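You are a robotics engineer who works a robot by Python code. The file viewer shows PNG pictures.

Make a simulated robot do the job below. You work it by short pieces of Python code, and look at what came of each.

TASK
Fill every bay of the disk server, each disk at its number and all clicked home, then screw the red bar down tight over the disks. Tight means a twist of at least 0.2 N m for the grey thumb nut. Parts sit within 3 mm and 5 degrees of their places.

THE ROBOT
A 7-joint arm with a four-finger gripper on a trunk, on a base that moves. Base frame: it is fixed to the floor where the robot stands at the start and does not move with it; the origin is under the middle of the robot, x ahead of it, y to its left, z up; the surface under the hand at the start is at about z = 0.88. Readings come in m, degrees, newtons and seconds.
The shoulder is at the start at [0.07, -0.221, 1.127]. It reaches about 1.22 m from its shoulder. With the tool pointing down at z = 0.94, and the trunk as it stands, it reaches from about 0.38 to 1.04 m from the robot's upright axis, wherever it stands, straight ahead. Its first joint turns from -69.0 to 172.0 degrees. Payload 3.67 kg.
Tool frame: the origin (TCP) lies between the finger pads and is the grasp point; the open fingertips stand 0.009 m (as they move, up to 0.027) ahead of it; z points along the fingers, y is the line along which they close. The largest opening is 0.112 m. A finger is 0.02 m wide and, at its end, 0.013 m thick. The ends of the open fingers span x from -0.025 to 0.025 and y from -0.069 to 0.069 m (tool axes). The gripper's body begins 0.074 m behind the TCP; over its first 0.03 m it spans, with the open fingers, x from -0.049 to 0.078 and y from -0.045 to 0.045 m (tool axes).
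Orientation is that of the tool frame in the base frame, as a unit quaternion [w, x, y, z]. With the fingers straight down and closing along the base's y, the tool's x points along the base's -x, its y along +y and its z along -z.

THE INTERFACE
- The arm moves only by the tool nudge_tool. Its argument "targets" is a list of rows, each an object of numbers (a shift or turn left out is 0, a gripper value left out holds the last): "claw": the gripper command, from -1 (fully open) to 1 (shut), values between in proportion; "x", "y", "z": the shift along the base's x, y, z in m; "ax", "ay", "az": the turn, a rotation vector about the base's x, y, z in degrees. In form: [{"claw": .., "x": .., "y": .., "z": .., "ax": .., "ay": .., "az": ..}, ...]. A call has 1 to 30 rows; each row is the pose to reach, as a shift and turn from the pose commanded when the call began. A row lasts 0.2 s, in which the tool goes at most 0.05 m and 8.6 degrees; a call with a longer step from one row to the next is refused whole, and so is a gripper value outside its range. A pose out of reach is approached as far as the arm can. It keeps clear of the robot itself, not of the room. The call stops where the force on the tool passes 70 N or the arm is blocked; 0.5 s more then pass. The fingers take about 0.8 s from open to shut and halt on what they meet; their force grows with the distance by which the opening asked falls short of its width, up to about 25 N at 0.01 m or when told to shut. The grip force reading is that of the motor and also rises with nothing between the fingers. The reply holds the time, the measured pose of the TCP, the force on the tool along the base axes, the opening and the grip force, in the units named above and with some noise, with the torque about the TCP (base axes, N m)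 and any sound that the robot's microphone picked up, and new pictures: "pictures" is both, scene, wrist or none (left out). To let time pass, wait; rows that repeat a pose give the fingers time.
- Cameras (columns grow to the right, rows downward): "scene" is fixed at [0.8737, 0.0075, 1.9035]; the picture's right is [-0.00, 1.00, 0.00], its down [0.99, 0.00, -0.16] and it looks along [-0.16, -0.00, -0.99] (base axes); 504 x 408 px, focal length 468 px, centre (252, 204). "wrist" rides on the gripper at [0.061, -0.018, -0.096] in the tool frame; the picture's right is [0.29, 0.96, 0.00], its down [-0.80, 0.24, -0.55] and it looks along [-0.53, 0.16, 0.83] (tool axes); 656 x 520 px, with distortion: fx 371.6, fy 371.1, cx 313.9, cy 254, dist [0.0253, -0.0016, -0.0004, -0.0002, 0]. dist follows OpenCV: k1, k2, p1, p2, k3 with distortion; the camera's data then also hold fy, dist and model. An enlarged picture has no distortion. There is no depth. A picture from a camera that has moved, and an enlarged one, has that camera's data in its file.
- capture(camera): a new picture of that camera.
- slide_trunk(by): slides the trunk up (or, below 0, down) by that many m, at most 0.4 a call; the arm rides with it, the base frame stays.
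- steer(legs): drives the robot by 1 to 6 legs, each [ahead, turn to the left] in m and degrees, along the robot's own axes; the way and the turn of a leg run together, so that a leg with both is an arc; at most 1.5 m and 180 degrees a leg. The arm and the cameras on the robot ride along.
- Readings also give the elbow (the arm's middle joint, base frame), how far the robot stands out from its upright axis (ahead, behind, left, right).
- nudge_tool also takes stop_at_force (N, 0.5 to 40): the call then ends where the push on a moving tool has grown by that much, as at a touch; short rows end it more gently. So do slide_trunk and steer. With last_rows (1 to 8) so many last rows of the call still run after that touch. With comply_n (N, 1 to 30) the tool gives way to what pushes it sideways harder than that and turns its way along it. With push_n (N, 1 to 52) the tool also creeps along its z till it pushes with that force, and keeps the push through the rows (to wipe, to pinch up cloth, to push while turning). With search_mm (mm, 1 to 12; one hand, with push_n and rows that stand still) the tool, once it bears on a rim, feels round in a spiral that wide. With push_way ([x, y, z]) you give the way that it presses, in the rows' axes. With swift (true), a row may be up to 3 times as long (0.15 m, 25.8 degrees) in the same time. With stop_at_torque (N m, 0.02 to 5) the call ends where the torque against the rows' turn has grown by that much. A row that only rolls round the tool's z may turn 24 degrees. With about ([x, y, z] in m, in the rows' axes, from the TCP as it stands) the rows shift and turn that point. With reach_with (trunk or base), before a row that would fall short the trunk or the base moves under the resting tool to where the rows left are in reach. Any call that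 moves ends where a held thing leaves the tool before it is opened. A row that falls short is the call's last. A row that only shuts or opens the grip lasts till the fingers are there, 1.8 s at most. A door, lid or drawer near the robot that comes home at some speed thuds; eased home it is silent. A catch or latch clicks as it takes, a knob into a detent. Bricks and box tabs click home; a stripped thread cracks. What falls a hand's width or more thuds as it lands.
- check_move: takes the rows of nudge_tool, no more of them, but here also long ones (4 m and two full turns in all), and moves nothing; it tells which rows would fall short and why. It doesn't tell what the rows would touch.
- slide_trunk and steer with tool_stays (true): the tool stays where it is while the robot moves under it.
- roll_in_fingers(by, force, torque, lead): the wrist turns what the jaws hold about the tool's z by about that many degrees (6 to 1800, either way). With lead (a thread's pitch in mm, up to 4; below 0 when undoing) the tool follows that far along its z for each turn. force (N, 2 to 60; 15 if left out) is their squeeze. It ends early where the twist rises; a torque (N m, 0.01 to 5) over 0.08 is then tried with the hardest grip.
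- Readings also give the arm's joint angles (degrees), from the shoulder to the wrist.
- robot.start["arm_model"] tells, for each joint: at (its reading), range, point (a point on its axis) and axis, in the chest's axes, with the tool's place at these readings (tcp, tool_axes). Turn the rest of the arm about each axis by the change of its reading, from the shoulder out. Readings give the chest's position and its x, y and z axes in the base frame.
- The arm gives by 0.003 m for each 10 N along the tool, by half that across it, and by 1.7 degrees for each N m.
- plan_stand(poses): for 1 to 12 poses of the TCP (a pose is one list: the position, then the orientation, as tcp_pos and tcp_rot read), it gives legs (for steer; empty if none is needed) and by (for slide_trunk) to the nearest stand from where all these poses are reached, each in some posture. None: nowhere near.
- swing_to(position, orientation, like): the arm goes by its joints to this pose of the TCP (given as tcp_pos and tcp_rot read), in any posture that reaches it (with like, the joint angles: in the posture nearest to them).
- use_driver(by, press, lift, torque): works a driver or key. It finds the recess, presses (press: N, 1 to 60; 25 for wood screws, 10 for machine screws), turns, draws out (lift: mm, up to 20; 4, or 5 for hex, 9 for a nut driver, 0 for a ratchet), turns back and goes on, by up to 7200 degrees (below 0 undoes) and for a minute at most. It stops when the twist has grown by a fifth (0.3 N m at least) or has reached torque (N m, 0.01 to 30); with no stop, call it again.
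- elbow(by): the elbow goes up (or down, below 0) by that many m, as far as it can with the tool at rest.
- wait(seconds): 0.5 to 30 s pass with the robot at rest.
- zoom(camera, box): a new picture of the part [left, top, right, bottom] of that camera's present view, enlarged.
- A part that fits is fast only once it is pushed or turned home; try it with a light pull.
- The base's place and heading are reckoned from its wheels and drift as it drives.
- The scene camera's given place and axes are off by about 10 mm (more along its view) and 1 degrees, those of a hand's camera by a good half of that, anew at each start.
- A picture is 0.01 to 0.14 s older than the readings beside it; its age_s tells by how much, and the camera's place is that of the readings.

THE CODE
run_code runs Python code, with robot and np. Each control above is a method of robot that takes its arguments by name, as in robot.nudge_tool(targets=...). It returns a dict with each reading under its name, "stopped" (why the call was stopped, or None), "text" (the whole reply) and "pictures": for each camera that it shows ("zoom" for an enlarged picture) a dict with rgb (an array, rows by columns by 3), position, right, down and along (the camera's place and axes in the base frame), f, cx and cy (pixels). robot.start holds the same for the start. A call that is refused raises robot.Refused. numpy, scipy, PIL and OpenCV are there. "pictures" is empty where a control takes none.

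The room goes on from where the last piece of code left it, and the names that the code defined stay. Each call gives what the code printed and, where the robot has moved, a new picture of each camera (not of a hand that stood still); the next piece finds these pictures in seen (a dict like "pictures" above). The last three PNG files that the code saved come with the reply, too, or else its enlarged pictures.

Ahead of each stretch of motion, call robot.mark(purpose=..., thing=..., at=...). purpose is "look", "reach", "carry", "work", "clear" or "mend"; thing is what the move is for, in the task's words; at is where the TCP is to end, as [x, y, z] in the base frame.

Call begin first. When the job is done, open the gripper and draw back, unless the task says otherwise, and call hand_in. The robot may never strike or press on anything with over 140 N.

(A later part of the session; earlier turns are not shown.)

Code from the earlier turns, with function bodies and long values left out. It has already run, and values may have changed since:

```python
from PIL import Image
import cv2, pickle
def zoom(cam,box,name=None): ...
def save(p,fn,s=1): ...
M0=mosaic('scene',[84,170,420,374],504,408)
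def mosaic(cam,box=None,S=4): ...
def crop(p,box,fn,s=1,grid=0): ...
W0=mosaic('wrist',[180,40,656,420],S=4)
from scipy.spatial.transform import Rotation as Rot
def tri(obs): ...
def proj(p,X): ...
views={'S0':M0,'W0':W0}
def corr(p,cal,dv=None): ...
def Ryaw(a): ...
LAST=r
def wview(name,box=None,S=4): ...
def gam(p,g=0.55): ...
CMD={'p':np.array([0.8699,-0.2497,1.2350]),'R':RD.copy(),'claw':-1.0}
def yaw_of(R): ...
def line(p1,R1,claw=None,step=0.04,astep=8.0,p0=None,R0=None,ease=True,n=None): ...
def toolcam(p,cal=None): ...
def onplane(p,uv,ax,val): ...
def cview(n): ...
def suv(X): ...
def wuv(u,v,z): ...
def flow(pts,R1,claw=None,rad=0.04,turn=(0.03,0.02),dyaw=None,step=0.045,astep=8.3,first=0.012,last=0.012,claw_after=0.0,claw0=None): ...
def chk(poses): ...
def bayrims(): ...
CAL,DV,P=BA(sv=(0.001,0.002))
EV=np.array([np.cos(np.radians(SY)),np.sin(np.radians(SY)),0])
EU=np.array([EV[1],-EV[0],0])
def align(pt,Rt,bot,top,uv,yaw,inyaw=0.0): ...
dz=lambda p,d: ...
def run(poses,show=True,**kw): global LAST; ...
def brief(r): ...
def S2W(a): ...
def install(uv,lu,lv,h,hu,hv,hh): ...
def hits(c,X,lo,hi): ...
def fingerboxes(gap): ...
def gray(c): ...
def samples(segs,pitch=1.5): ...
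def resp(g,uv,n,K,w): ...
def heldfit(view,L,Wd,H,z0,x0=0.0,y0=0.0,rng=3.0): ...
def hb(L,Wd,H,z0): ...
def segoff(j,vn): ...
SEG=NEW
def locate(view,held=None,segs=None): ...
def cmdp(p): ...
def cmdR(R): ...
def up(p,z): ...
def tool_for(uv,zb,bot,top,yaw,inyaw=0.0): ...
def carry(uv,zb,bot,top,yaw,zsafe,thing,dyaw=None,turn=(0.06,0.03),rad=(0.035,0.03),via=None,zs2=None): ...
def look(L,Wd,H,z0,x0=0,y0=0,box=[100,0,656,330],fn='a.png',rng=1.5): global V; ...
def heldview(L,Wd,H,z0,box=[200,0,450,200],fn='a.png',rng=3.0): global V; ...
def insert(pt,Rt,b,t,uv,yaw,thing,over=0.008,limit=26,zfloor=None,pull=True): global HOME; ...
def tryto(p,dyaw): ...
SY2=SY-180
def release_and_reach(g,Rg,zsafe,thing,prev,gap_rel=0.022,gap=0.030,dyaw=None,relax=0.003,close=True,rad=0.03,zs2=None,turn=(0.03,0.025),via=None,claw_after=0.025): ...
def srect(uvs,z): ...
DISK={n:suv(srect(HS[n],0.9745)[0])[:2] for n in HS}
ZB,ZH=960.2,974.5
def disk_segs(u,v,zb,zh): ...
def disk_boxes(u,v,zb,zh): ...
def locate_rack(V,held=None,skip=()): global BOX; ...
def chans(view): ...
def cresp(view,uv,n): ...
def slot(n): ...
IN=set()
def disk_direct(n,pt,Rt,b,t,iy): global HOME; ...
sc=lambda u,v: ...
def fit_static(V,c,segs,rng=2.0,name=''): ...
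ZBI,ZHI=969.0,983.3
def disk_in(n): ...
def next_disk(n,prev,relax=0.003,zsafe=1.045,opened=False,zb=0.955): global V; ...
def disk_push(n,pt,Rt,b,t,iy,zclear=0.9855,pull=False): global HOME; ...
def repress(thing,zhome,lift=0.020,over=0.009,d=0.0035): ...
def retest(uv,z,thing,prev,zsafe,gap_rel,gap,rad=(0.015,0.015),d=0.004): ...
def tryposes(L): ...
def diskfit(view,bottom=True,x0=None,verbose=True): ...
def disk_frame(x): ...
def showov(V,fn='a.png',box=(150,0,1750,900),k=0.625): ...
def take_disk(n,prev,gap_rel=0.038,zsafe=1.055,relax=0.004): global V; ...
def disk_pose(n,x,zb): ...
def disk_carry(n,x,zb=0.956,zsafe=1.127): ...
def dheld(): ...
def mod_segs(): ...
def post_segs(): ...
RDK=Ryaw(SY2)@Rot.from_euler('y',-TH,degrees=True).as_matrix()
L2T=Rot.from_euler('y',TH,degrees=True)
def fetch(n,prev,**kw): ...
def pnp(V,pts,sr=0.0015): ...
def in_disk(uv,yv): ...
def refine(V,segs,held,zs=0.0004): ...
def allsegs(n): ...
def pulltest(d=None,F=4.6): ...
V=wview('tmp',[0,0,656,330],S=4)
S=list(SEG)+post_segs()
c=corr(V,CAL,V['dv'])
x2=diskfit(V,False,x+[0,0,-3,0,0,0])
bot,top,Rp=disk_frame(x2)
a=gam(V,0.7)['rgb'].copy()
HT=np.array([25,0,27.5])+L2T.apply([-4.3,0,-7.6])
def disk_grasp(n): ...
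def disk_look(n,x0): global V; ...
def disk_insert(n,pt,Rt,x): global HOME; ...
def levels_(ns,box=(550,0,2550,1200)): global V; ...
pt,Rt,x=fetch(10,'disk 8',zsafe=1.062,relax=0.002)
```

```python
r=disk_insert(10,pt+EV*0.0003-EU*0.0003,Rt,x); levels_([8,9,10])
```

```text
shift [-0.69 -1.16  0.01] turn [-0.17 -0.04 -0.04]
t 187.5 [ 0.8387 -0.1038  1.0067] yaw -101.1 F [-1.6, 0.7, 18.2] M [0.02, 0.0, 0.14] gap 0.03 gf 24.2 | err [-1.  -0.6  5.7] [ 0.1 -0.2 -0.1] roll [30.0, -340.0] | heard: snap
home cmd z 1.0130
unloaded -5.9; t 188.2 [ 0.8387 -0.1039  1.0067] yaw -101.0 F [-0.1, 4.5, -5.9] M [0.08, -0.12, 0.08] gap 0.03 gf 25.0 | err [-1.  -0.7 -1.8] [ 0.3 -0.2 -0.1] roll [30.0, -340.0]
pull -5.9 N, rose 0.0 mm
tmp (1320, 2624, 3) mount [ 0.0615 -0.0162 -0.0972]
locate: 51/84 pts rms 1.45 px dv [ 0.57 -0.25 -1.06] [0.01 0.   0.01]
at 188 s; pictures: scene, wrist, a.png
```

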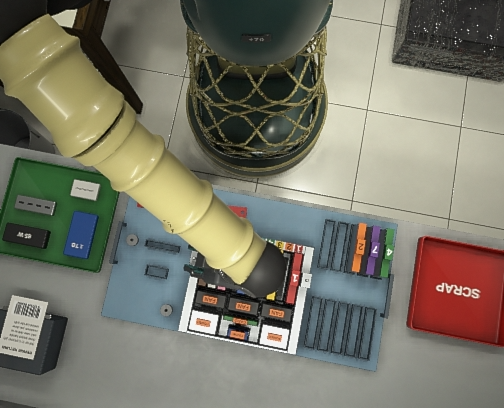

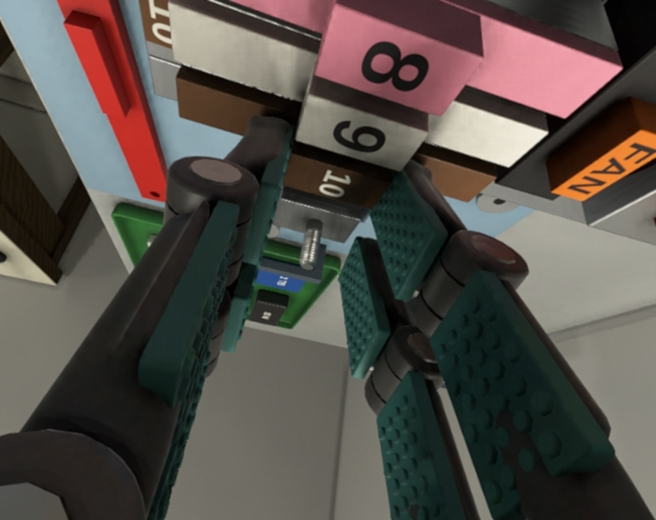

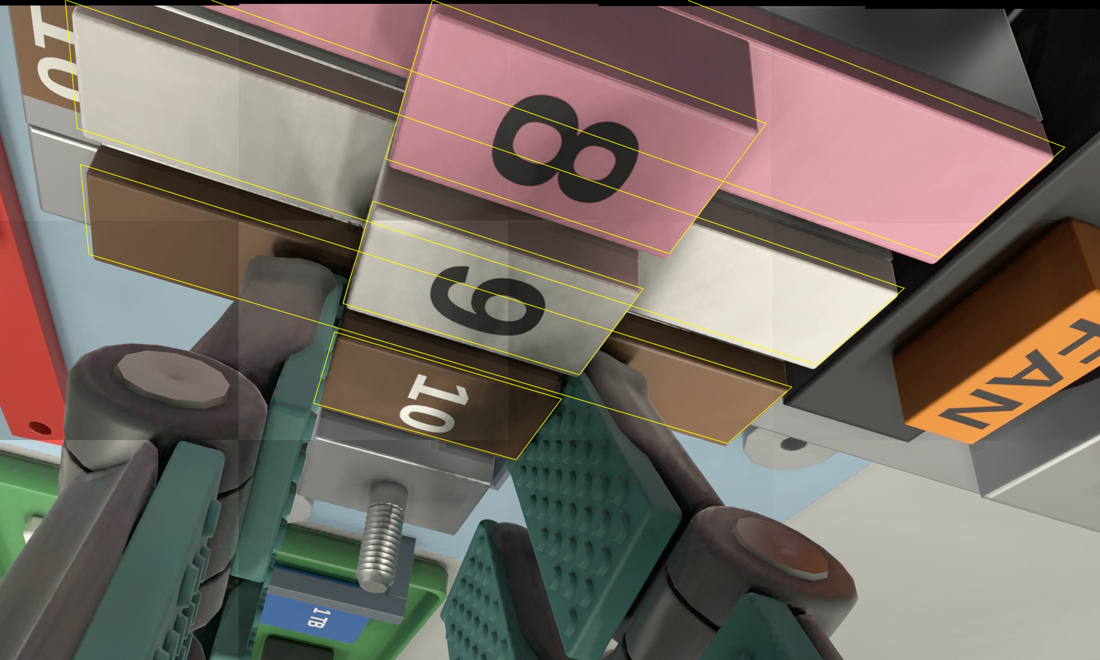

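```python
def disk_insert(n,pt,Rt,x,over=0.0105):
    global HOME
    bot,top,Rp=disk_frame(x); zb=(pt+Rt@bot)[2]
    pw,Rw=disk_pose(n,x,zb); pa=CMD['p']+pw-pt; Ra=Rw@Rt.T@CMD['R']
    print('shift',np.round((pw-pt)*1000,2),'turn',np.round(np.degrees(Rot.from_matrix(Rw@Rt.T).as_rotvec()),2))
    HOME=dz(pa,0.899-zb); p1=dz(pa,-0.005)
    robot.mark(purpose='work',thing='disk %d'%n,at=HOME.tolist())
    r=run([(p1,Ra,None)]+line(dz(HOME,-over),Ra,None,p0=p1,R0=Ra,step=0.005,ease=False),stop_at_force=32)
    print('home cmd z %.4f'%HOME[2])
    if 'snap' in r['text']:
        r=pulltest()
        if 'pop' not in r['text']: disk_in(n)
    return r
def pulltest(d=None,F=4.6):
    z0=LAST['tcp_pos'][2]; f0=LAST['force'][2]; R=CMD['R']; p0=CMD['p'].copy()
    q=dz(p0,(f0+0.5)/2800); r=run([(p0+(q-p0)*0.7,R,None),(q,R,None),(q,R,None)],show=False)
    f=r['force'][2]; print('unloaded',f,end='; ')
    if f>-3.5 and 'pop' not in r['text']:
        q=dz(q,(F+f)/3100); r=run([(q,R,None),(q,R,None)],show=False)
    brief(r); print('pull %.1f N, rose %.1f mm'%(r['force'][2],(r['tcp_pos'][2]-z0)*1000)); return r
pt,Rt,x=fetch(2,'disk 10',zsafe=1.065,relax=0.002)
```

```text
12 rows: every row is in reach
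t 192.6 [0.8118 0.2059 1.0025] yaw -101.1 F [-1.9, 0.1, 0.5] M [-0.02, 0.03, 0.02] gap 0.0302 gf 24.2 | err [-0.9 -2.6 -1.2] [-0.1 -0.  -0.1] mean force: [-0.49, 0.36, 0.49] | roll [0.0, -360.0]
tmp (990, 1968, 3) mount [ 0.0604 -0.0183 -0.0982]
disk: shift [ 0.94  0.2  -0.76] turn [-0.07  0.16  0.24] score 2.63 [0.3  0.3  0.21 0.3  0.3  0.3  0.19 0.27 0.29 0.17 0.04]
10 rows: every row is in reach
t 195.2 [0.8701 0.0518 1.0675] yaw -100.6 F [-0.3, 0.5, -1.4] M [-0.01, -0.01, 0.01] gap 0.0302 gf 25.0 | err [-1.  -2.7 -1.3] [-0.  -0.   0.1] roll [20.0, -340.0]
tmp (1200, 1968, 3) mount [ 0.0618 -0.0173 -0.0963]
locate: 298/344 pts rms 1.15 px dv [ 0.77  1.5  -0.24] [ 0.03 -0.04 -0.03]
disk: shift [ 0.95  0.19 -0.66] turn [-0.    0.45  0.07] score 3.09 [0.3  0.3  0.23 0.3  0.3  0.3  0.28 0.29 0.3  0.23 0.3 ]
refine: vision minus readings [-0.4  1. ] score 0.29
free fit: bottom [-50.87  70.24 954.98] | held height: bottom [-51.14  70.49 955.59] top [ -51.07   70.24 1025.59] slot [-50.8  70.3] yaw err 0.36
at 195 s; pictures: scene, wrist, a.png
```

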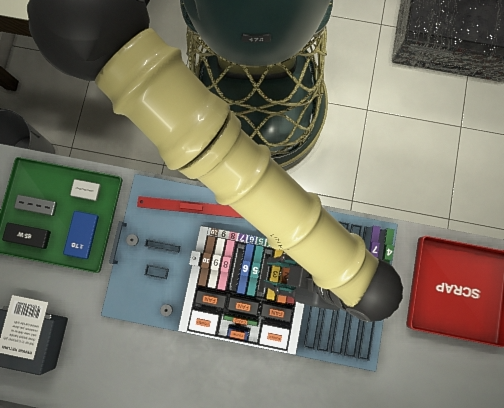

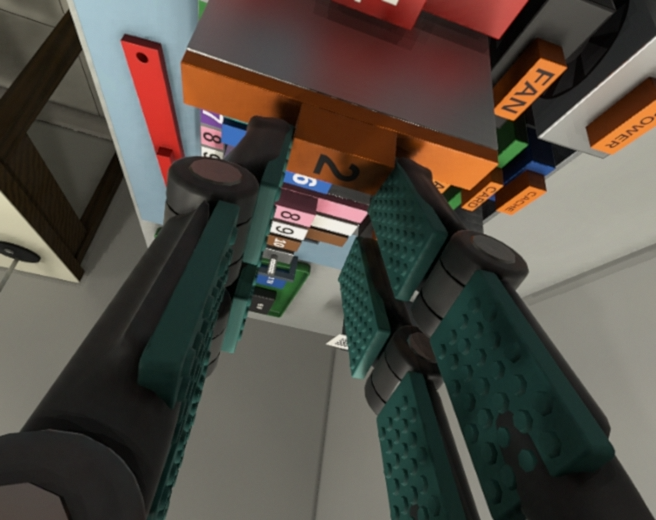

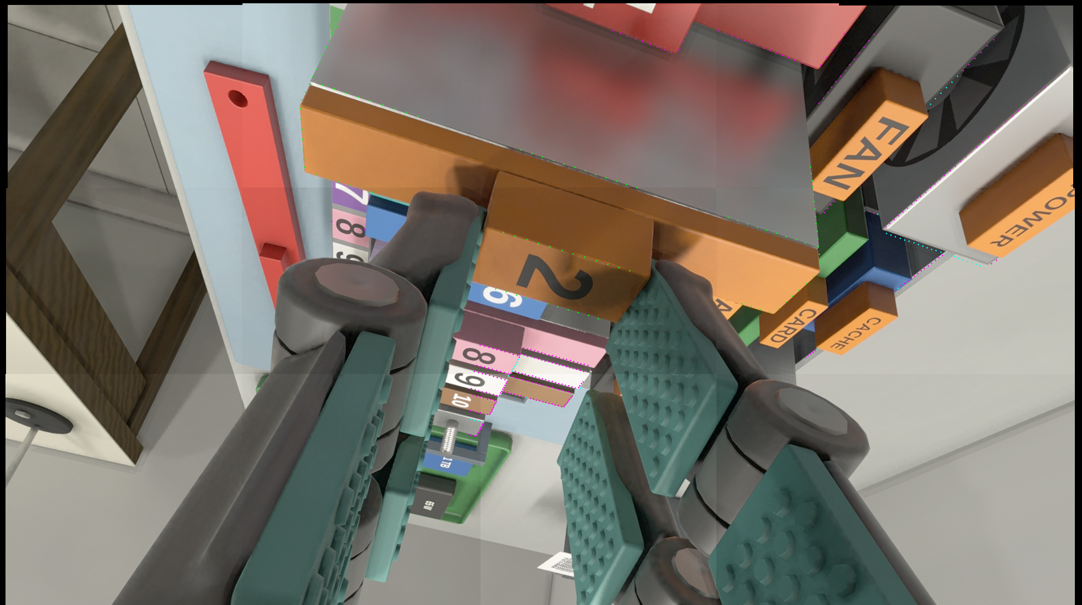

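```python
r=disk_insert(2,pt,Rt,x,over=0.010); levels_([1,2,3,5,6])
```

```text
shift [0.24 0.17 0.02] turn [-0.21 -0.01 -0.36]
t 198.5 [0.8714 0.0529 1.0108] yaw -101.1 F [-1.5, -4.5, 19.7] M [-0.12, 0.11, 0.0] gap 0.0302 gf 24.7 | err [ 0.1 -1.7  8.6] [-0.  -0.1 -0. ] roll [20.0, -350.0] | heard: snap
home cmd z 1.0122
unloaded -0.6; t 199.7 [0.8715 0.0529 1.0106] yaw -101.2 F [-4.8, -1.8, -2.0] M [-0.05, -0.08, -0.07] gap 0.0302 gf 25.1 | err [ 0.2 -1.7 -0.1] [-0.  -0.2 -0.1] roll [20.0, -350.0]
pull -2.0 N, rose -0.2 mm
tmp (1320, 2624, 3) mount [ 0.0615 -0.018  -0.0958]
locate: 67/124 pts rms 0.71 px dv [ 0.99  1.81 -0.3 ] [ 0.01  0.02 -0.01]
at 200 s; pictures: scene, wrist, a.png
```

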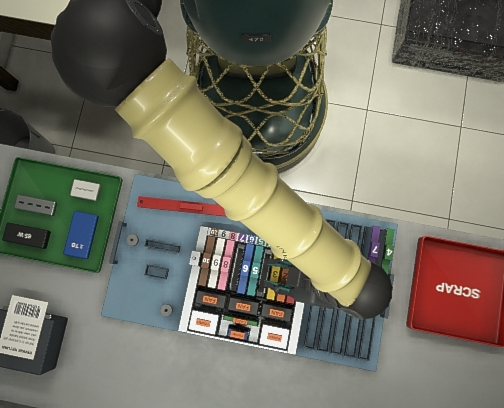

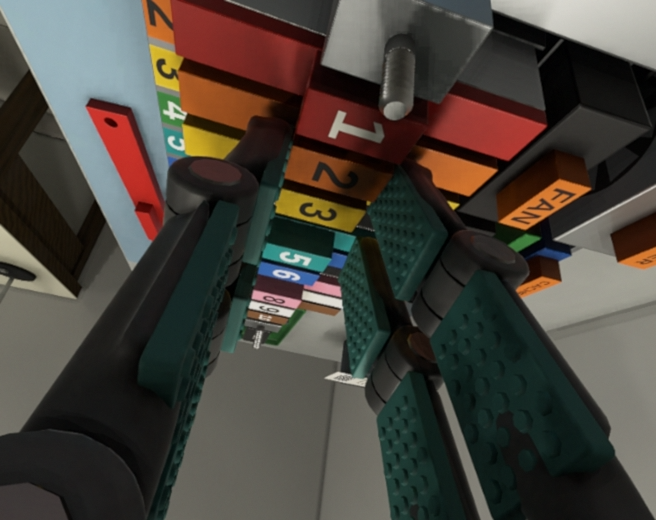

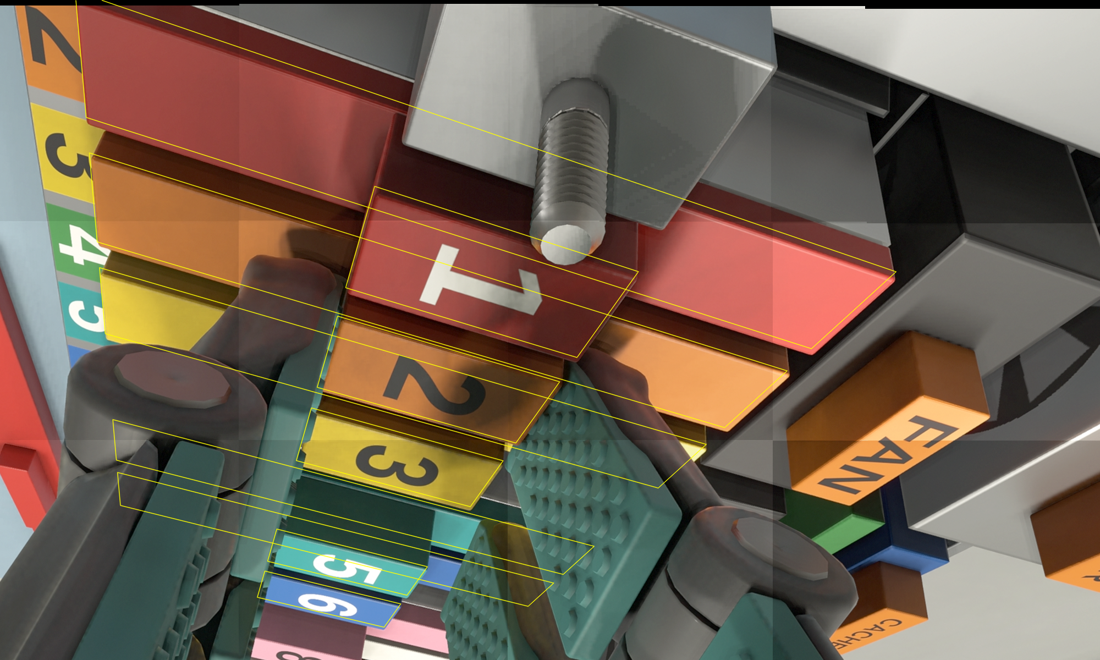

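```python
q=dz(CMD['p'],0.0011); r=run([(q,CMD['R'],None),(q,CMD['R'],None)])
def disk_grasp(n): return cmdp(wuv(*DISK[n],ZH/1000)-RDK@HT/1000-EV*0.0005),cmdR(RDK)
if 'pop' not in r['text']:
    pt,Rt,x=fetch(7,'disk 2',zsafe=1.065,relax=0.0015)
```

```text
t 200.2 [0.8715 0.0529 1.0106] yaw -101.2 F [-3.6, 0.2, -5.2] M [-0.15, -0.05, -0.1] gap 0.0302 gf 24.8 | err [ 0.2 -1.7 -1.2] [-0.  -0.2 -0.1] roll [20.0, -350.0]
9 rows: every row is in reach
t 203.7 [0.8175 0.2375 1.0033] yaw -101.3 F [-0.4, 0.3, 0.9] M [0.0, -0.07, -0.01] gap 0.0301 gf 24.9 | err [-0.8 -0.5 -0.4] [-0.1  0.1 -0.3] mean force: [-0.38, 0.3, 0.18] | roll [0.0, -350.0]
tmp (990, 1968, 3) mount [ 0.0601 -0.0168 -0.0955]
disk: shift [-1.82 -0.07 -1.9 ] turn [-0.26  0.19 -0.33] score 2.61 [0.3  0.29 0.22 0.3  0.3  0.3  0.19 0.3  0.25 0.19 0.02]
13 rows: every row is in reach
t 206.9 [ 0.8517 -0.0433  1.0658] yaw -101.4 F [0.9, -1.0, -1.8] M [0.02, -0.02, 0.03] gap 0.0301 gf 25.4 | err [-0.9 -1.9 -1.8] [-0.1 -0.1 -0.1] roll [30.0, -340.0]
tmp (1200, 1968, 3) mount [ 0.0609 -0.0169 -0.0968]
locate: 125/201 pts rms 1.32 px dv [-0.8   2.49  0.49] [-0.02 -0.03 -0.04]
disk: shift [-1.5   0.13 -2.07] turn [0.16 0.09 0.01] score 2.58 [0.28 0.29 0.19 0.3  0.27 0.3  0.26 0.13 0.27 0.2  0.27]
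refine: vision minus readings [-0.6  0.8] score 0.24
free fit: bottom [-51.97 -28.97 956.16] | held height: bottom [-51.   -29.42 955.73] top [ -50.7   -29.56 1025.73] slot [-50.8  -30.06] yaw err -0.28
at 207 s; pictures: scene, wrist, a.png
```

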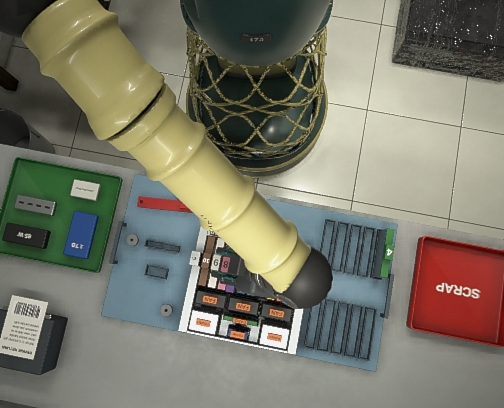

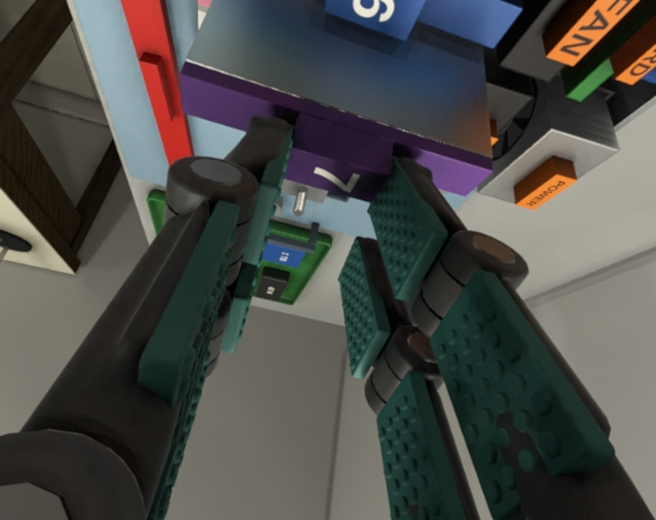

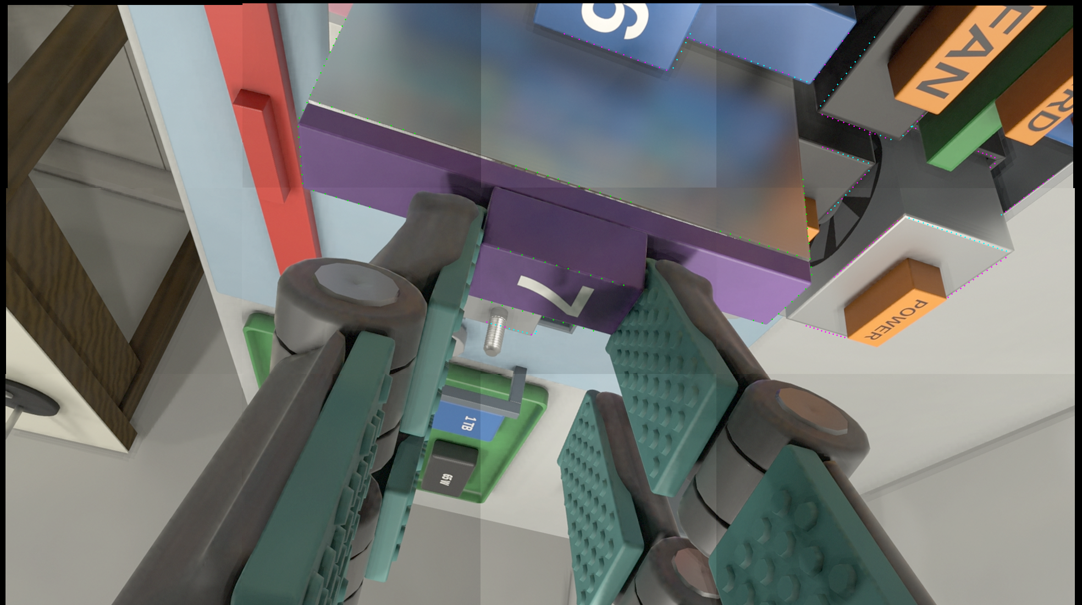

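```python
r=disk_insert(7,pt,Rt,x,over=0.010); levels_([5,6,7,8,9])
```

```text
shift [-0.33 -0.36  0.  ] turn [-0.16 -0.21  0.28]
t 210.2 [ 0.851  -0.0428  1.0074] yaw -101.2 F [-0.3, -2.0, 19.1] M [-0.05, 0.08, 0.06] gap 0.0301 gf 25.0 | err [-1.3 -1.1  6.5] [ 0.1  0.  -0.2] roll [20.0, -350.0] | heard: snap
home cmd z 1.0109
unloaded -0.3; t 211.3 [ 0.851  -0.0428  1.0074] yaw -101.2 F [-1.4, 1.5, -2.4] M [-0.03, -0.09, 0.05] gap 0.0301 gf 25.1 | err [-1.3 -1.1 -1.9] [ 0.1  0.  -0.2] roll [20.0, -350.0]
pull -2.4 N, rose 0.0 mm
tmp (1320, 2624, 3) mount [ 0.0616 -0.0177 -0.0951]
locate: 51/72 pts rms 0.58 px dv [1.39 0.25 0.82] [-0.  0.  0.]
at 211 s; pictures: scene, wrist, a.png
```

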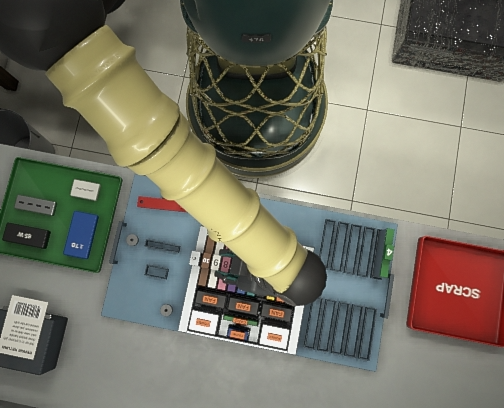

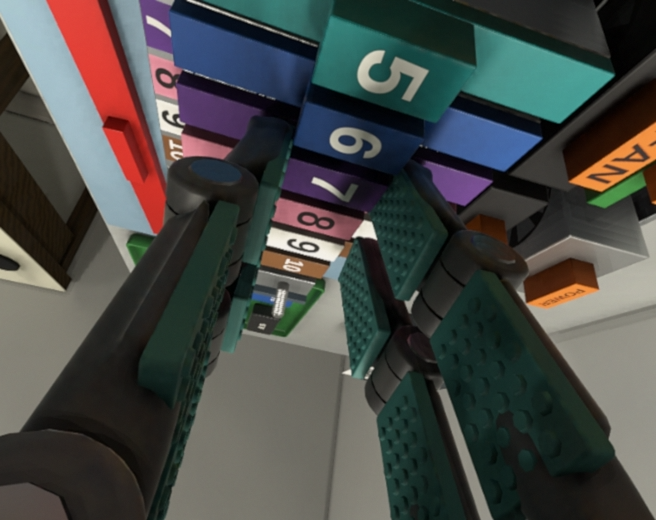

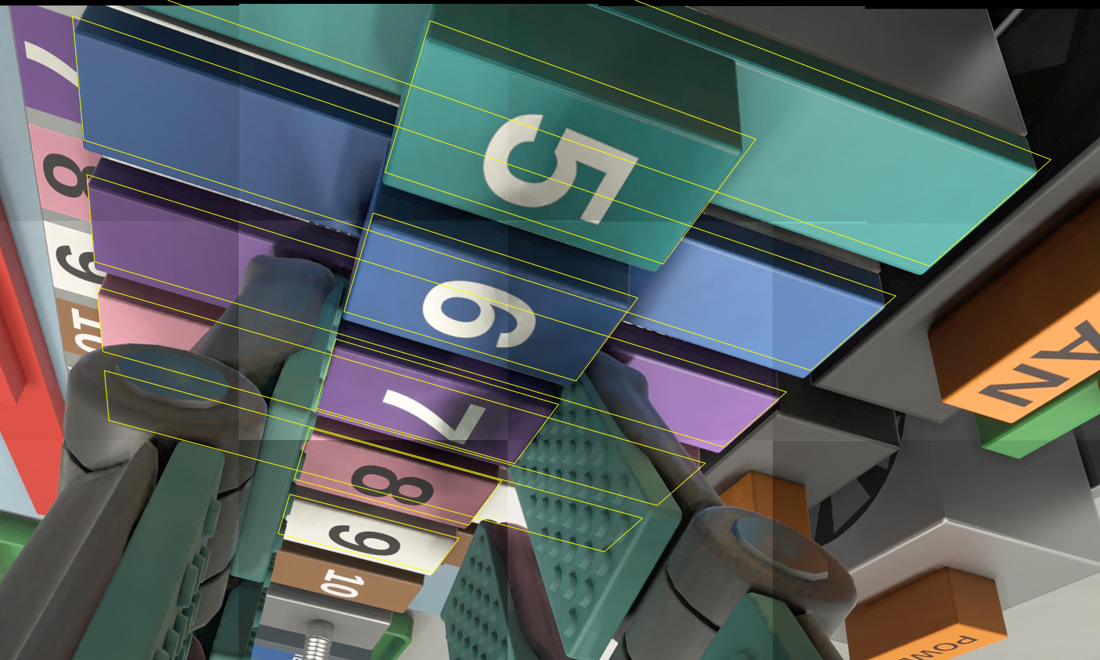

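```python
q=dz(CMD['p'],0.0011); r=run([(q,CMD['R'],None),(q,CMD['R'],None)])
def pulltest(d=None,F=4.6):
    z0=LAST['tcp_pos'][2]; f0=LAST['force'][2]; R=CMD['R']; p0=CMD['p'].copy()
    q=dz(p0,(f0+0.5)/2600); r=run([(p0+(q-p0)*0.7,R,None),(q,R,None),(q,R,None)],show=False)
    f=r['force'][2]; print('unloaded',f,end='; ')
    if f>-3.8 and 'pop' not in r['text']:
        q=dz(q,(F+f)/2100); r=run([(q,R,None),(q,R,None)],show=False)
    brief(r); print('pull %.1f N, rose %.1f mm'%(r['force'][2],(r['tcp_pos'][2]-z0)*1000)); return r
def disk_grasp(n): return cmdp(wuv(*DISK[n],ZH/1000+0.0005)-RDK@HT/1000-EV*0.0012),cmdR(RDK)
if 'pop' not in r['text']:
    pt,Rt,x=fetch(4,'disk 7',zsafe=1.065,relax=0.0015)
```

```text
t 211.8 [ 0.851  -0.0428  1.0074] yaw -101.2 F [-1.8, 2.2, -7.7] M [-0.02, -0.1, 0.05] gap 0.0301 gf 25.0 | err [-1.3 -1.1 -3. ] [ 0.1  0.  -0.2] roll [20.0, -350.0]
12 rows: every row is in reach
t 216.2 [0.8227 0.2646 1.004 ] yaw -101.3 F [-0.6, 0.5, 1.1] M [0.03, -0.02, 0.01] gap 0.0297 gf 24.4 | err [-1.1 -1.2 -0.2] [-0.1  0.1 -0.3] mean force: [-0.03, 0.14, 0.14] | roll [0.0, -350.0]
tmp (990, 1968, 3) mount [ 0.0618 -0.019  -0.0977]
disk: shift [-1.11 -0.01  0.47] turn [-0.22  0.04 -0.37] score 3.07 [0.3  0.3  0.22 0.29 0.3  0.3  0.3  0.3  0.3  0.2  0.3 ]
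12 rows: every row is in reach
t 219.2 [0.8641 0.0171 1.0675] yaw -101.3 F [-0.3, -0.4, -2.5] M [-0.01, 0.04, -0.03] gap 0.0297 gf 24.9 | err [ 0.1  0.1 -2.5] [-0.1 -0.1  0. ] roll [20.0, -340.0]
tmp (1200, 1968, 3) mount [ 0.0595 -0.0177 -0.0981]
locate: 233/273 pts rms 1.60 px dv [ 0.59  1.79 -2.01] [-0.01 -0.08 -0.03]
disk: shift [-0.92  0.24  0.28] turn [-0.14  0.4   0.09] score 2.93 [0.3  0.3  0.24 0.3  0.19 0.3  0.29 0.28 0.3  0.21 0.3 ]
refine: vision minus readings [-0.4  1.4] score 0.25
free fit: bottom [-50.18  32.45 954.82] | held height: bottom [-50.36  32.44 955.91] top [ -50.48   32.18 1025.91] slot [-50.8   30.16] yaw err -0.31
at 219 s; pictures: scene, wrist, a.png
```

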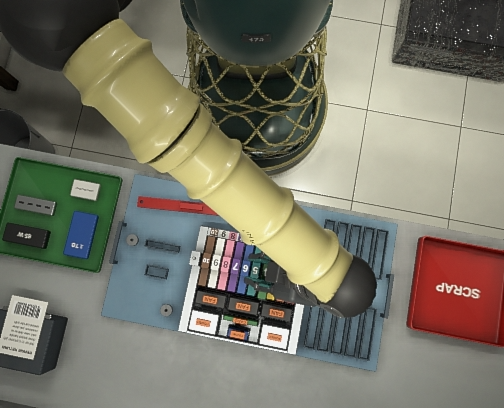

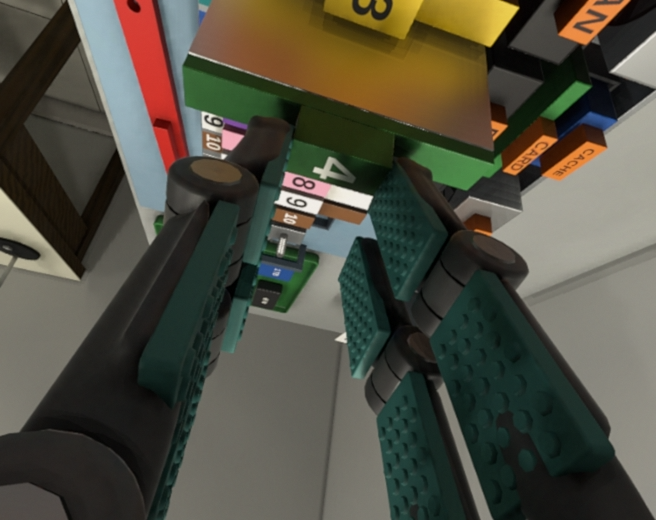

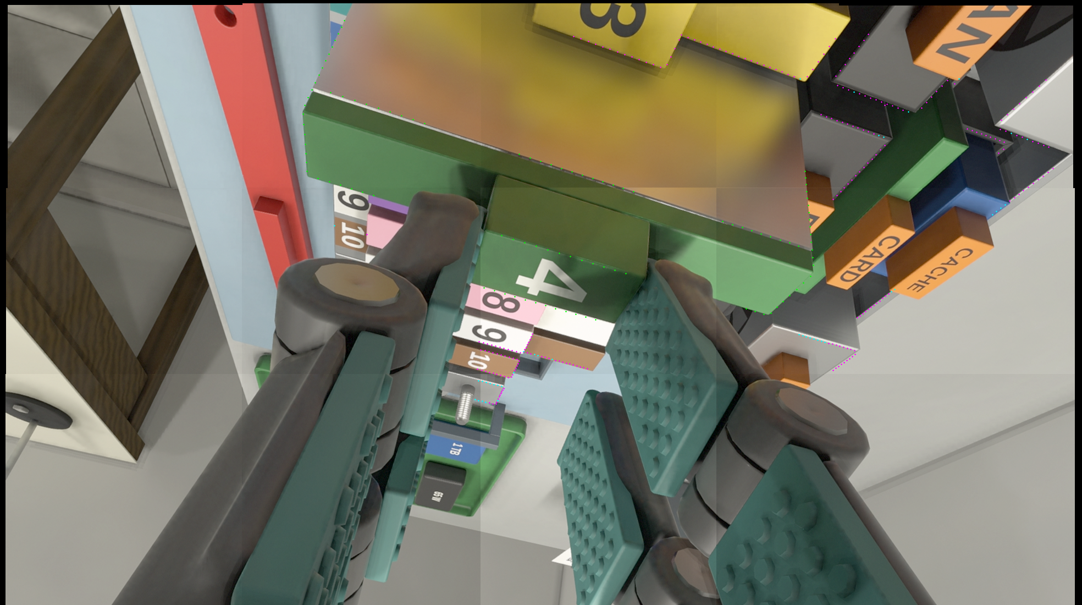

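```python
r=disk_insert(4,pt,Rt,x,over=0.0105); levels_([2,3,4,5,6,7])
```

```text
shift [-0.58 -1.79  0.01] turn [-0.19  0.14  0.31]
t 222.4 [0.8628 0.0155 1.0102] yaw -101.2 F [-0.5, -0.2, 19.9] M [0.09, 0.06, 0.09] gap 0.0297 gf 25.0 | err [-0.6  0.3  7.6] [-0.   0.  -0.2] roll [20.0, -350.0] | heard: snap
home cmd z 1.0131
unloaded -2.4; t 223.6 [0.8627 0.0155 1.0102] yaw -101.2 F [3.3, 1.7, -5.4] M [0.09, -0.05, 0.05] gap 0.0297 gf 24.4 | err [-0.7  0.3 -1.3] [-0.   0.  -0.2] roll [20.0, -350.0]
pull -5.4 N, rose 0.0 mm
tmp (1320, 2624, 3) mount [ 0.0605 -0.0169 -0.0958]
locate: 26/68 pts rms 1.79 px dv [-0.57  1.85 -0.01] [0.   0.01 0.01]
at 224 s; pictures: scene, wrist, a.png
```

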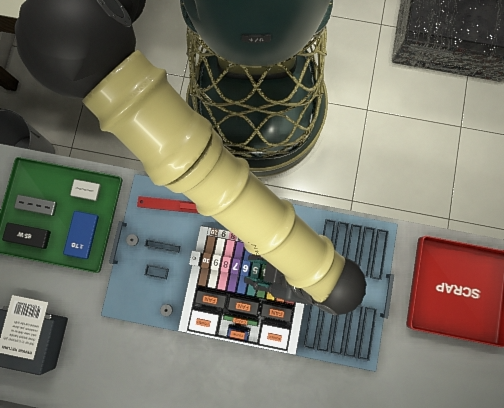

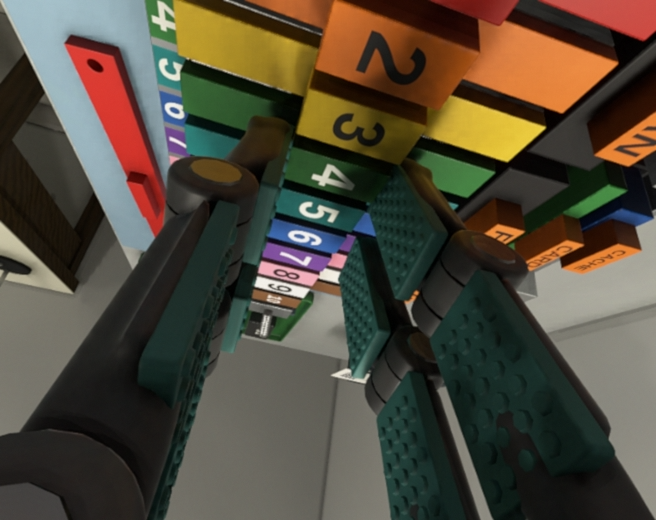

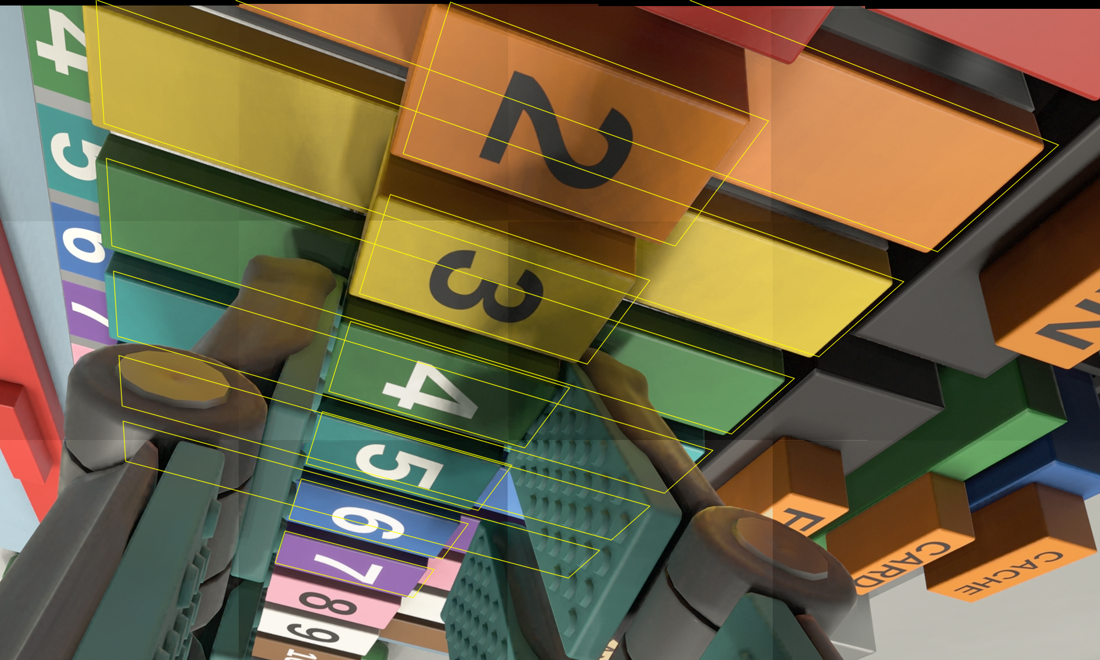

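```python
S0=cview('S0'); c0=cview('W0')
crop(M0,[555,175,735,265],'a.png',s=4,grid=20); crop(W0,[770,290,990,450],'b.png',s=3.3,grid=20)
hl,hr=P['barhL'],P['barhR']; cb=(hl+hr)/2; yb=np.degrees(np.arctan2(*(hr-hl)[[1,0]])); print(cb,suv(cb),yb,np.linalg.norm(hr-hl),[suv(P[k]) for k in('bc1','bc2','bc3','bc4')])
print('nuts',suv(P['nutA']),suv(P['nutB']),P['nutA'],P['nutB'])
```

```text
[ 0.7206 -0.1417  0.8982] [-161.5716 -155.6314  898.2209] 83.8004930458618 0.22700187467022043 [array([-163.1859, -278.7051,  898.1953]), array([-139.3295, -276.3475,  898.1894]), array([-183.7375,  -34.8572,  898.2559]), array([-160.3091,  -32.2506,  898.186 ])]
nuts [ -64.6115 -268.3604  905.3774] [  67.7091 -161.8185  905.3727] [ 0.794  -0.271   0.9054] [ 0.9443 -0.1919  0.9054]
at 224 s; pictures: a.png, b.png
```

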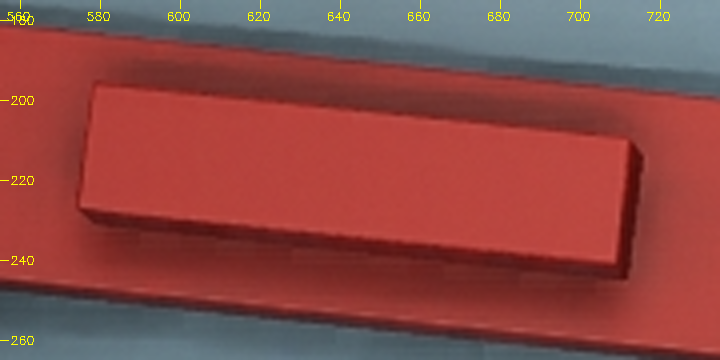

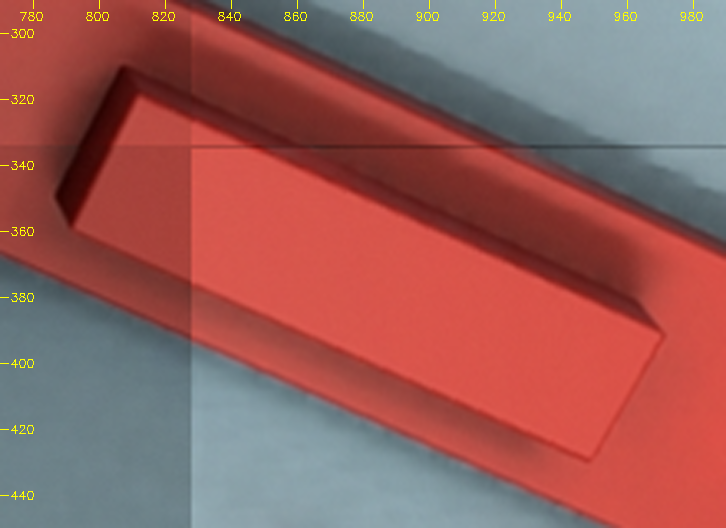

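```python
A=[tri([(S0,(555+a/4,175+b/4)),(c0,(770+c_/3.3,290+d/3.3))])[0] for (a,b),(c_,d) in zip([(93,83),(630,139),(616,262),(78,207)],[(137,94),(667,335),(592,462),(71,228)])]
A=np.array(A); print(A, A.mean(0)-cb, np.linalg.norm(A[1]-A[0]),np.linalg.norm(A[3]-A[0]))
BP=np.array([0.0009,0.0004,-0.0005]); BR=np.radians([-0.05,0.0,-0.2])
g=cmdp(dz(cb,0.002+0.0275)); Rg=cmdR(Ryaw(yb-180))
r=release_and_reach(g,Rg,1.06,'red bar','disk 4',gap_rel=0.038,gap=0.026,relax=0.0015,rad=[0.022,0.04],claw_after=0.05,turn=(0.04,0.07),zs2=1.05)
V=wview('tmp',[150,0,520,420],S=3); del views['tmp']; crop(V,[200,0,900,1260],'a.png',s=0.8,grid=100)
```

```text
[[ 0.7121 -0.166   0.909 ]
 [ 0.7174 -0.1163  0.9094]
 [ 0.7289 -0.1175  0.9093]
 [ 0.7237 -0.1671  0.909 ]] [-0.     -0.0001  0.011 ] 0.04991153516231576 0.011561965444665047
11 rows: every row is in reach
t 227.7 [ 0.7205 -0.1428  0.9287] yaw -96.1 F [1.1, 0.1, 0.4] M [0.0, 0.0, -0.01] gap 0.0122 gf 24.9 | err [ 0.8 -0.7  0.5] [ 0.2  0.2 -0.1] mean force: [-0.14, 0.63, -0.04] | roll [90.0, -340.0]
tmp (1260, 1110, 3) mount [ 0.0622 -0.0179 -0.0961]
at 228 s; pictures: scene, wrist, a.png
```

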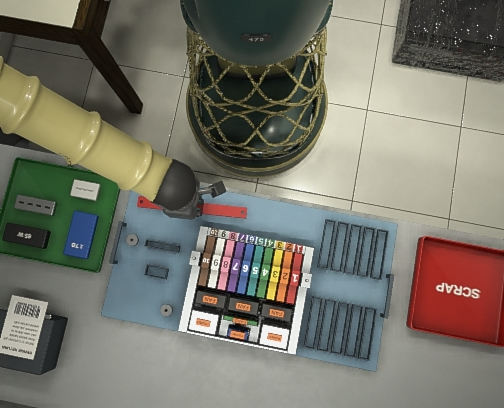

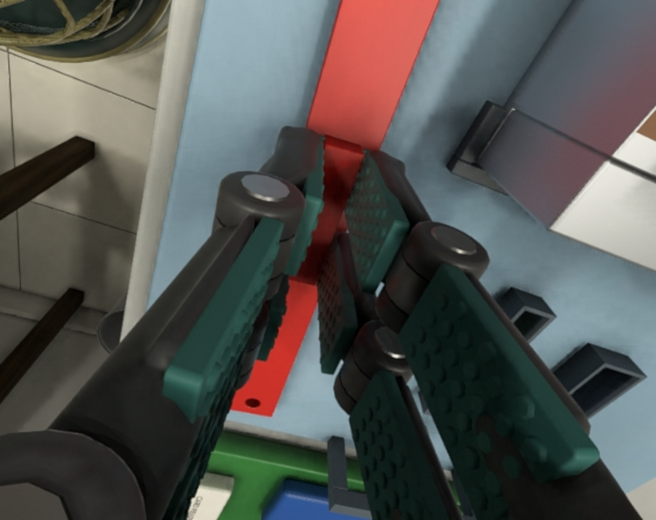

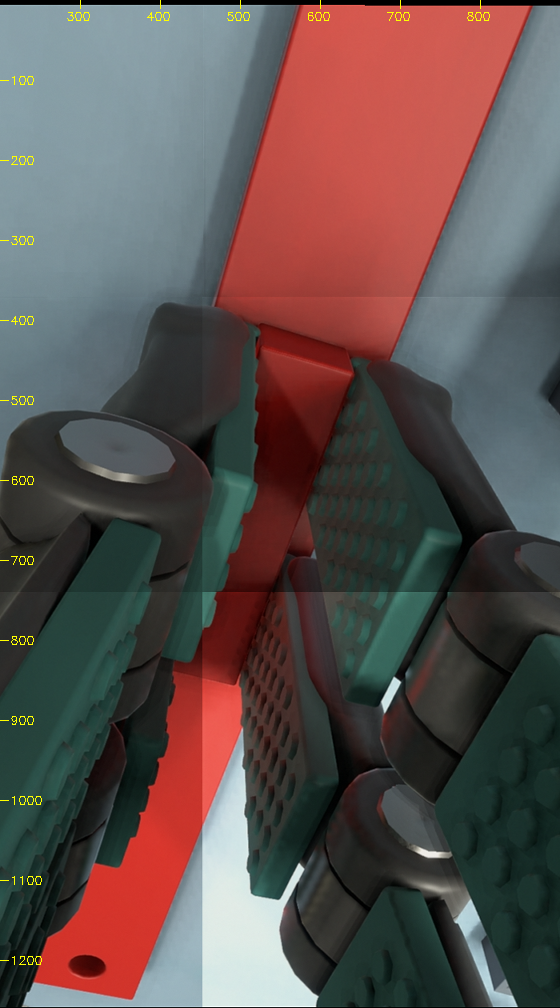

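```python
T=toolcam(V); sc=lambda u,v:(200+u/0.8,v/0.8)
for zt in (29.0,30.5):
    f=lambda uv,z=zt:np.round(onplane(T,sc(*uv),2,z/1000)*1000,1)
    print(zt,'hole',f((87,965)),'edges L',f((301,6)),f((215,300)),'R',f((531,6)),f((391,358)),'tab base',f((261,323)),f((350,348)),'end',f((133,999)))
S2=mosaic('scene',[170,215,330,360],S=6); S2['kind']='scene'; save(S2,'a.png')
c=corr(S2,CAL); print([np.round(proj(c,S2W([-50.5,s*113.3,1001.6])),1) for s in(-1,1)])
```

```text
29.0 hole [-111.8    0.    29. ] edges L [ 57.6 -11.9  29. ] [ 25.9 -12.1  29. ] R [64.7 11.4 29. ] [25.4 11.7 29. ] tab base [24.8 -5.8 29. ] [25.1  6.1 29. ] end [-120.7   12.    29. ]
30.5 hole [-114.     0.3   30.5] edges L [ 57.7 -11.8  30.5] [ 25.5 -12.   30.5] R [64.8 11.8 30.5] [25.1 12.  30.5] tab base [24.4 -5.6 30.5] [24.7  6.4 30.5] end [-123.1   12.4   30.5]
[array([143.3, 258.2]), array([824.5, 392.6])]
at 228 s; pictures: a.png
```

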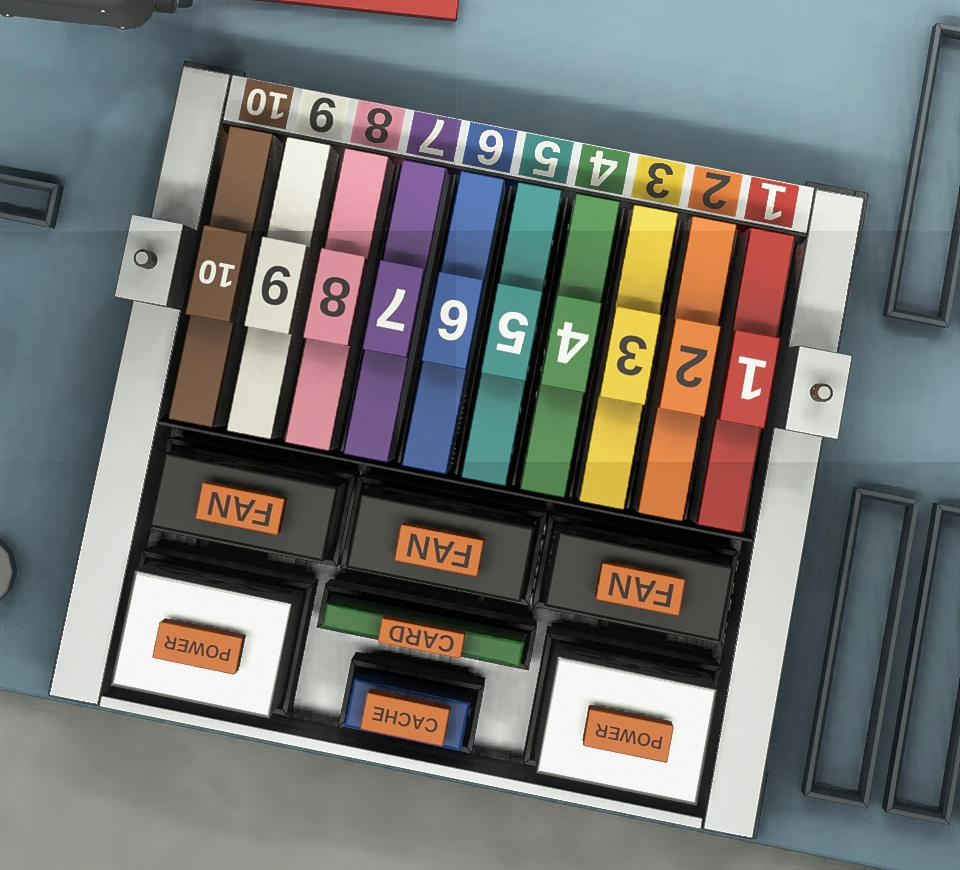

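```python
BARC=(-50.5,-0.35)
pw=cmdp(wuv(*BARC,1.0065+0.037)-Ryaw(SY2)@np.array([-0.0002,0,0])); Rw=cmdR(Ryaw(SY2))
ps=flow([up(CMD['p'],1.068),up(pw,1.068),pw],Rw,None,rad=[0.03,0.02],turn=(0.05,0.03),last=0.008)
if chk(ps):
    robot.mark(purpose='carry',thing='red bar',at=dz(pw,-0.022).tolist()); r=run(ps)
V=wview('tmp',[0,0,656,440],S=3); del views['tmp']
S=list(SEG)+post_segs()+mod_segs()
for m in IN: S+=disk_segs(*slot(m),ZBI+.3,ZHI+.3)
barbox=[((-124,-13,28),(124,13,39)),((-26,-7,17),(26,7,30))]
pt,Rt=locate(V,barbox,segs=S); showov(V,box=(0,0,1968,1320),k=0.5)
print('true-cmd',(pt-CMD['p'])*1000,'yaw',yaw_of(Rt)-SY2,'holes',[np.round(suv(pt+Rt@np.array([xx,0.1*(xx<0),29.7])/1000),2) for xx in(-113.1,112.9)])
zl=zoom('scene',[182,247,182+26,247+21]); zr=zoom('scene',[294,269,294+26,269+21])
save(np.hstack([zl['rgb'],zr['rgb']]),'b.png')
```

```text
10 rows: every row is in reach
t 230.1 [ 0.8573 -0.0119  1.0441] yaw -101.1 F [-0.2, -0.1, -0.3] M [-0.01, -0.06, 0.0] gap 0.0122 gf 24.7 | err [-1.3 -1.   0.1] [-0.1  0.  -0.2] roll [60.0, -350.0]
tmp (1320, 1968, 3) mount [ 0.0596 -0.0172 -0.0964]
locate: 489/620 pts rms 1.42 px dv [ 1.15  2.73 -0.21] [-0.05 -0.11 -0.07]
true-cmd [0.4921 0.1217 0.3572] yaw -0.026630691550010965 holes [array([ -50.71, -113.64, 1014.8 ]), array([ -50.71,  112.36, 1014.51])]
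at 230 s; pictures: scene, wrist, a.png, b.png
```

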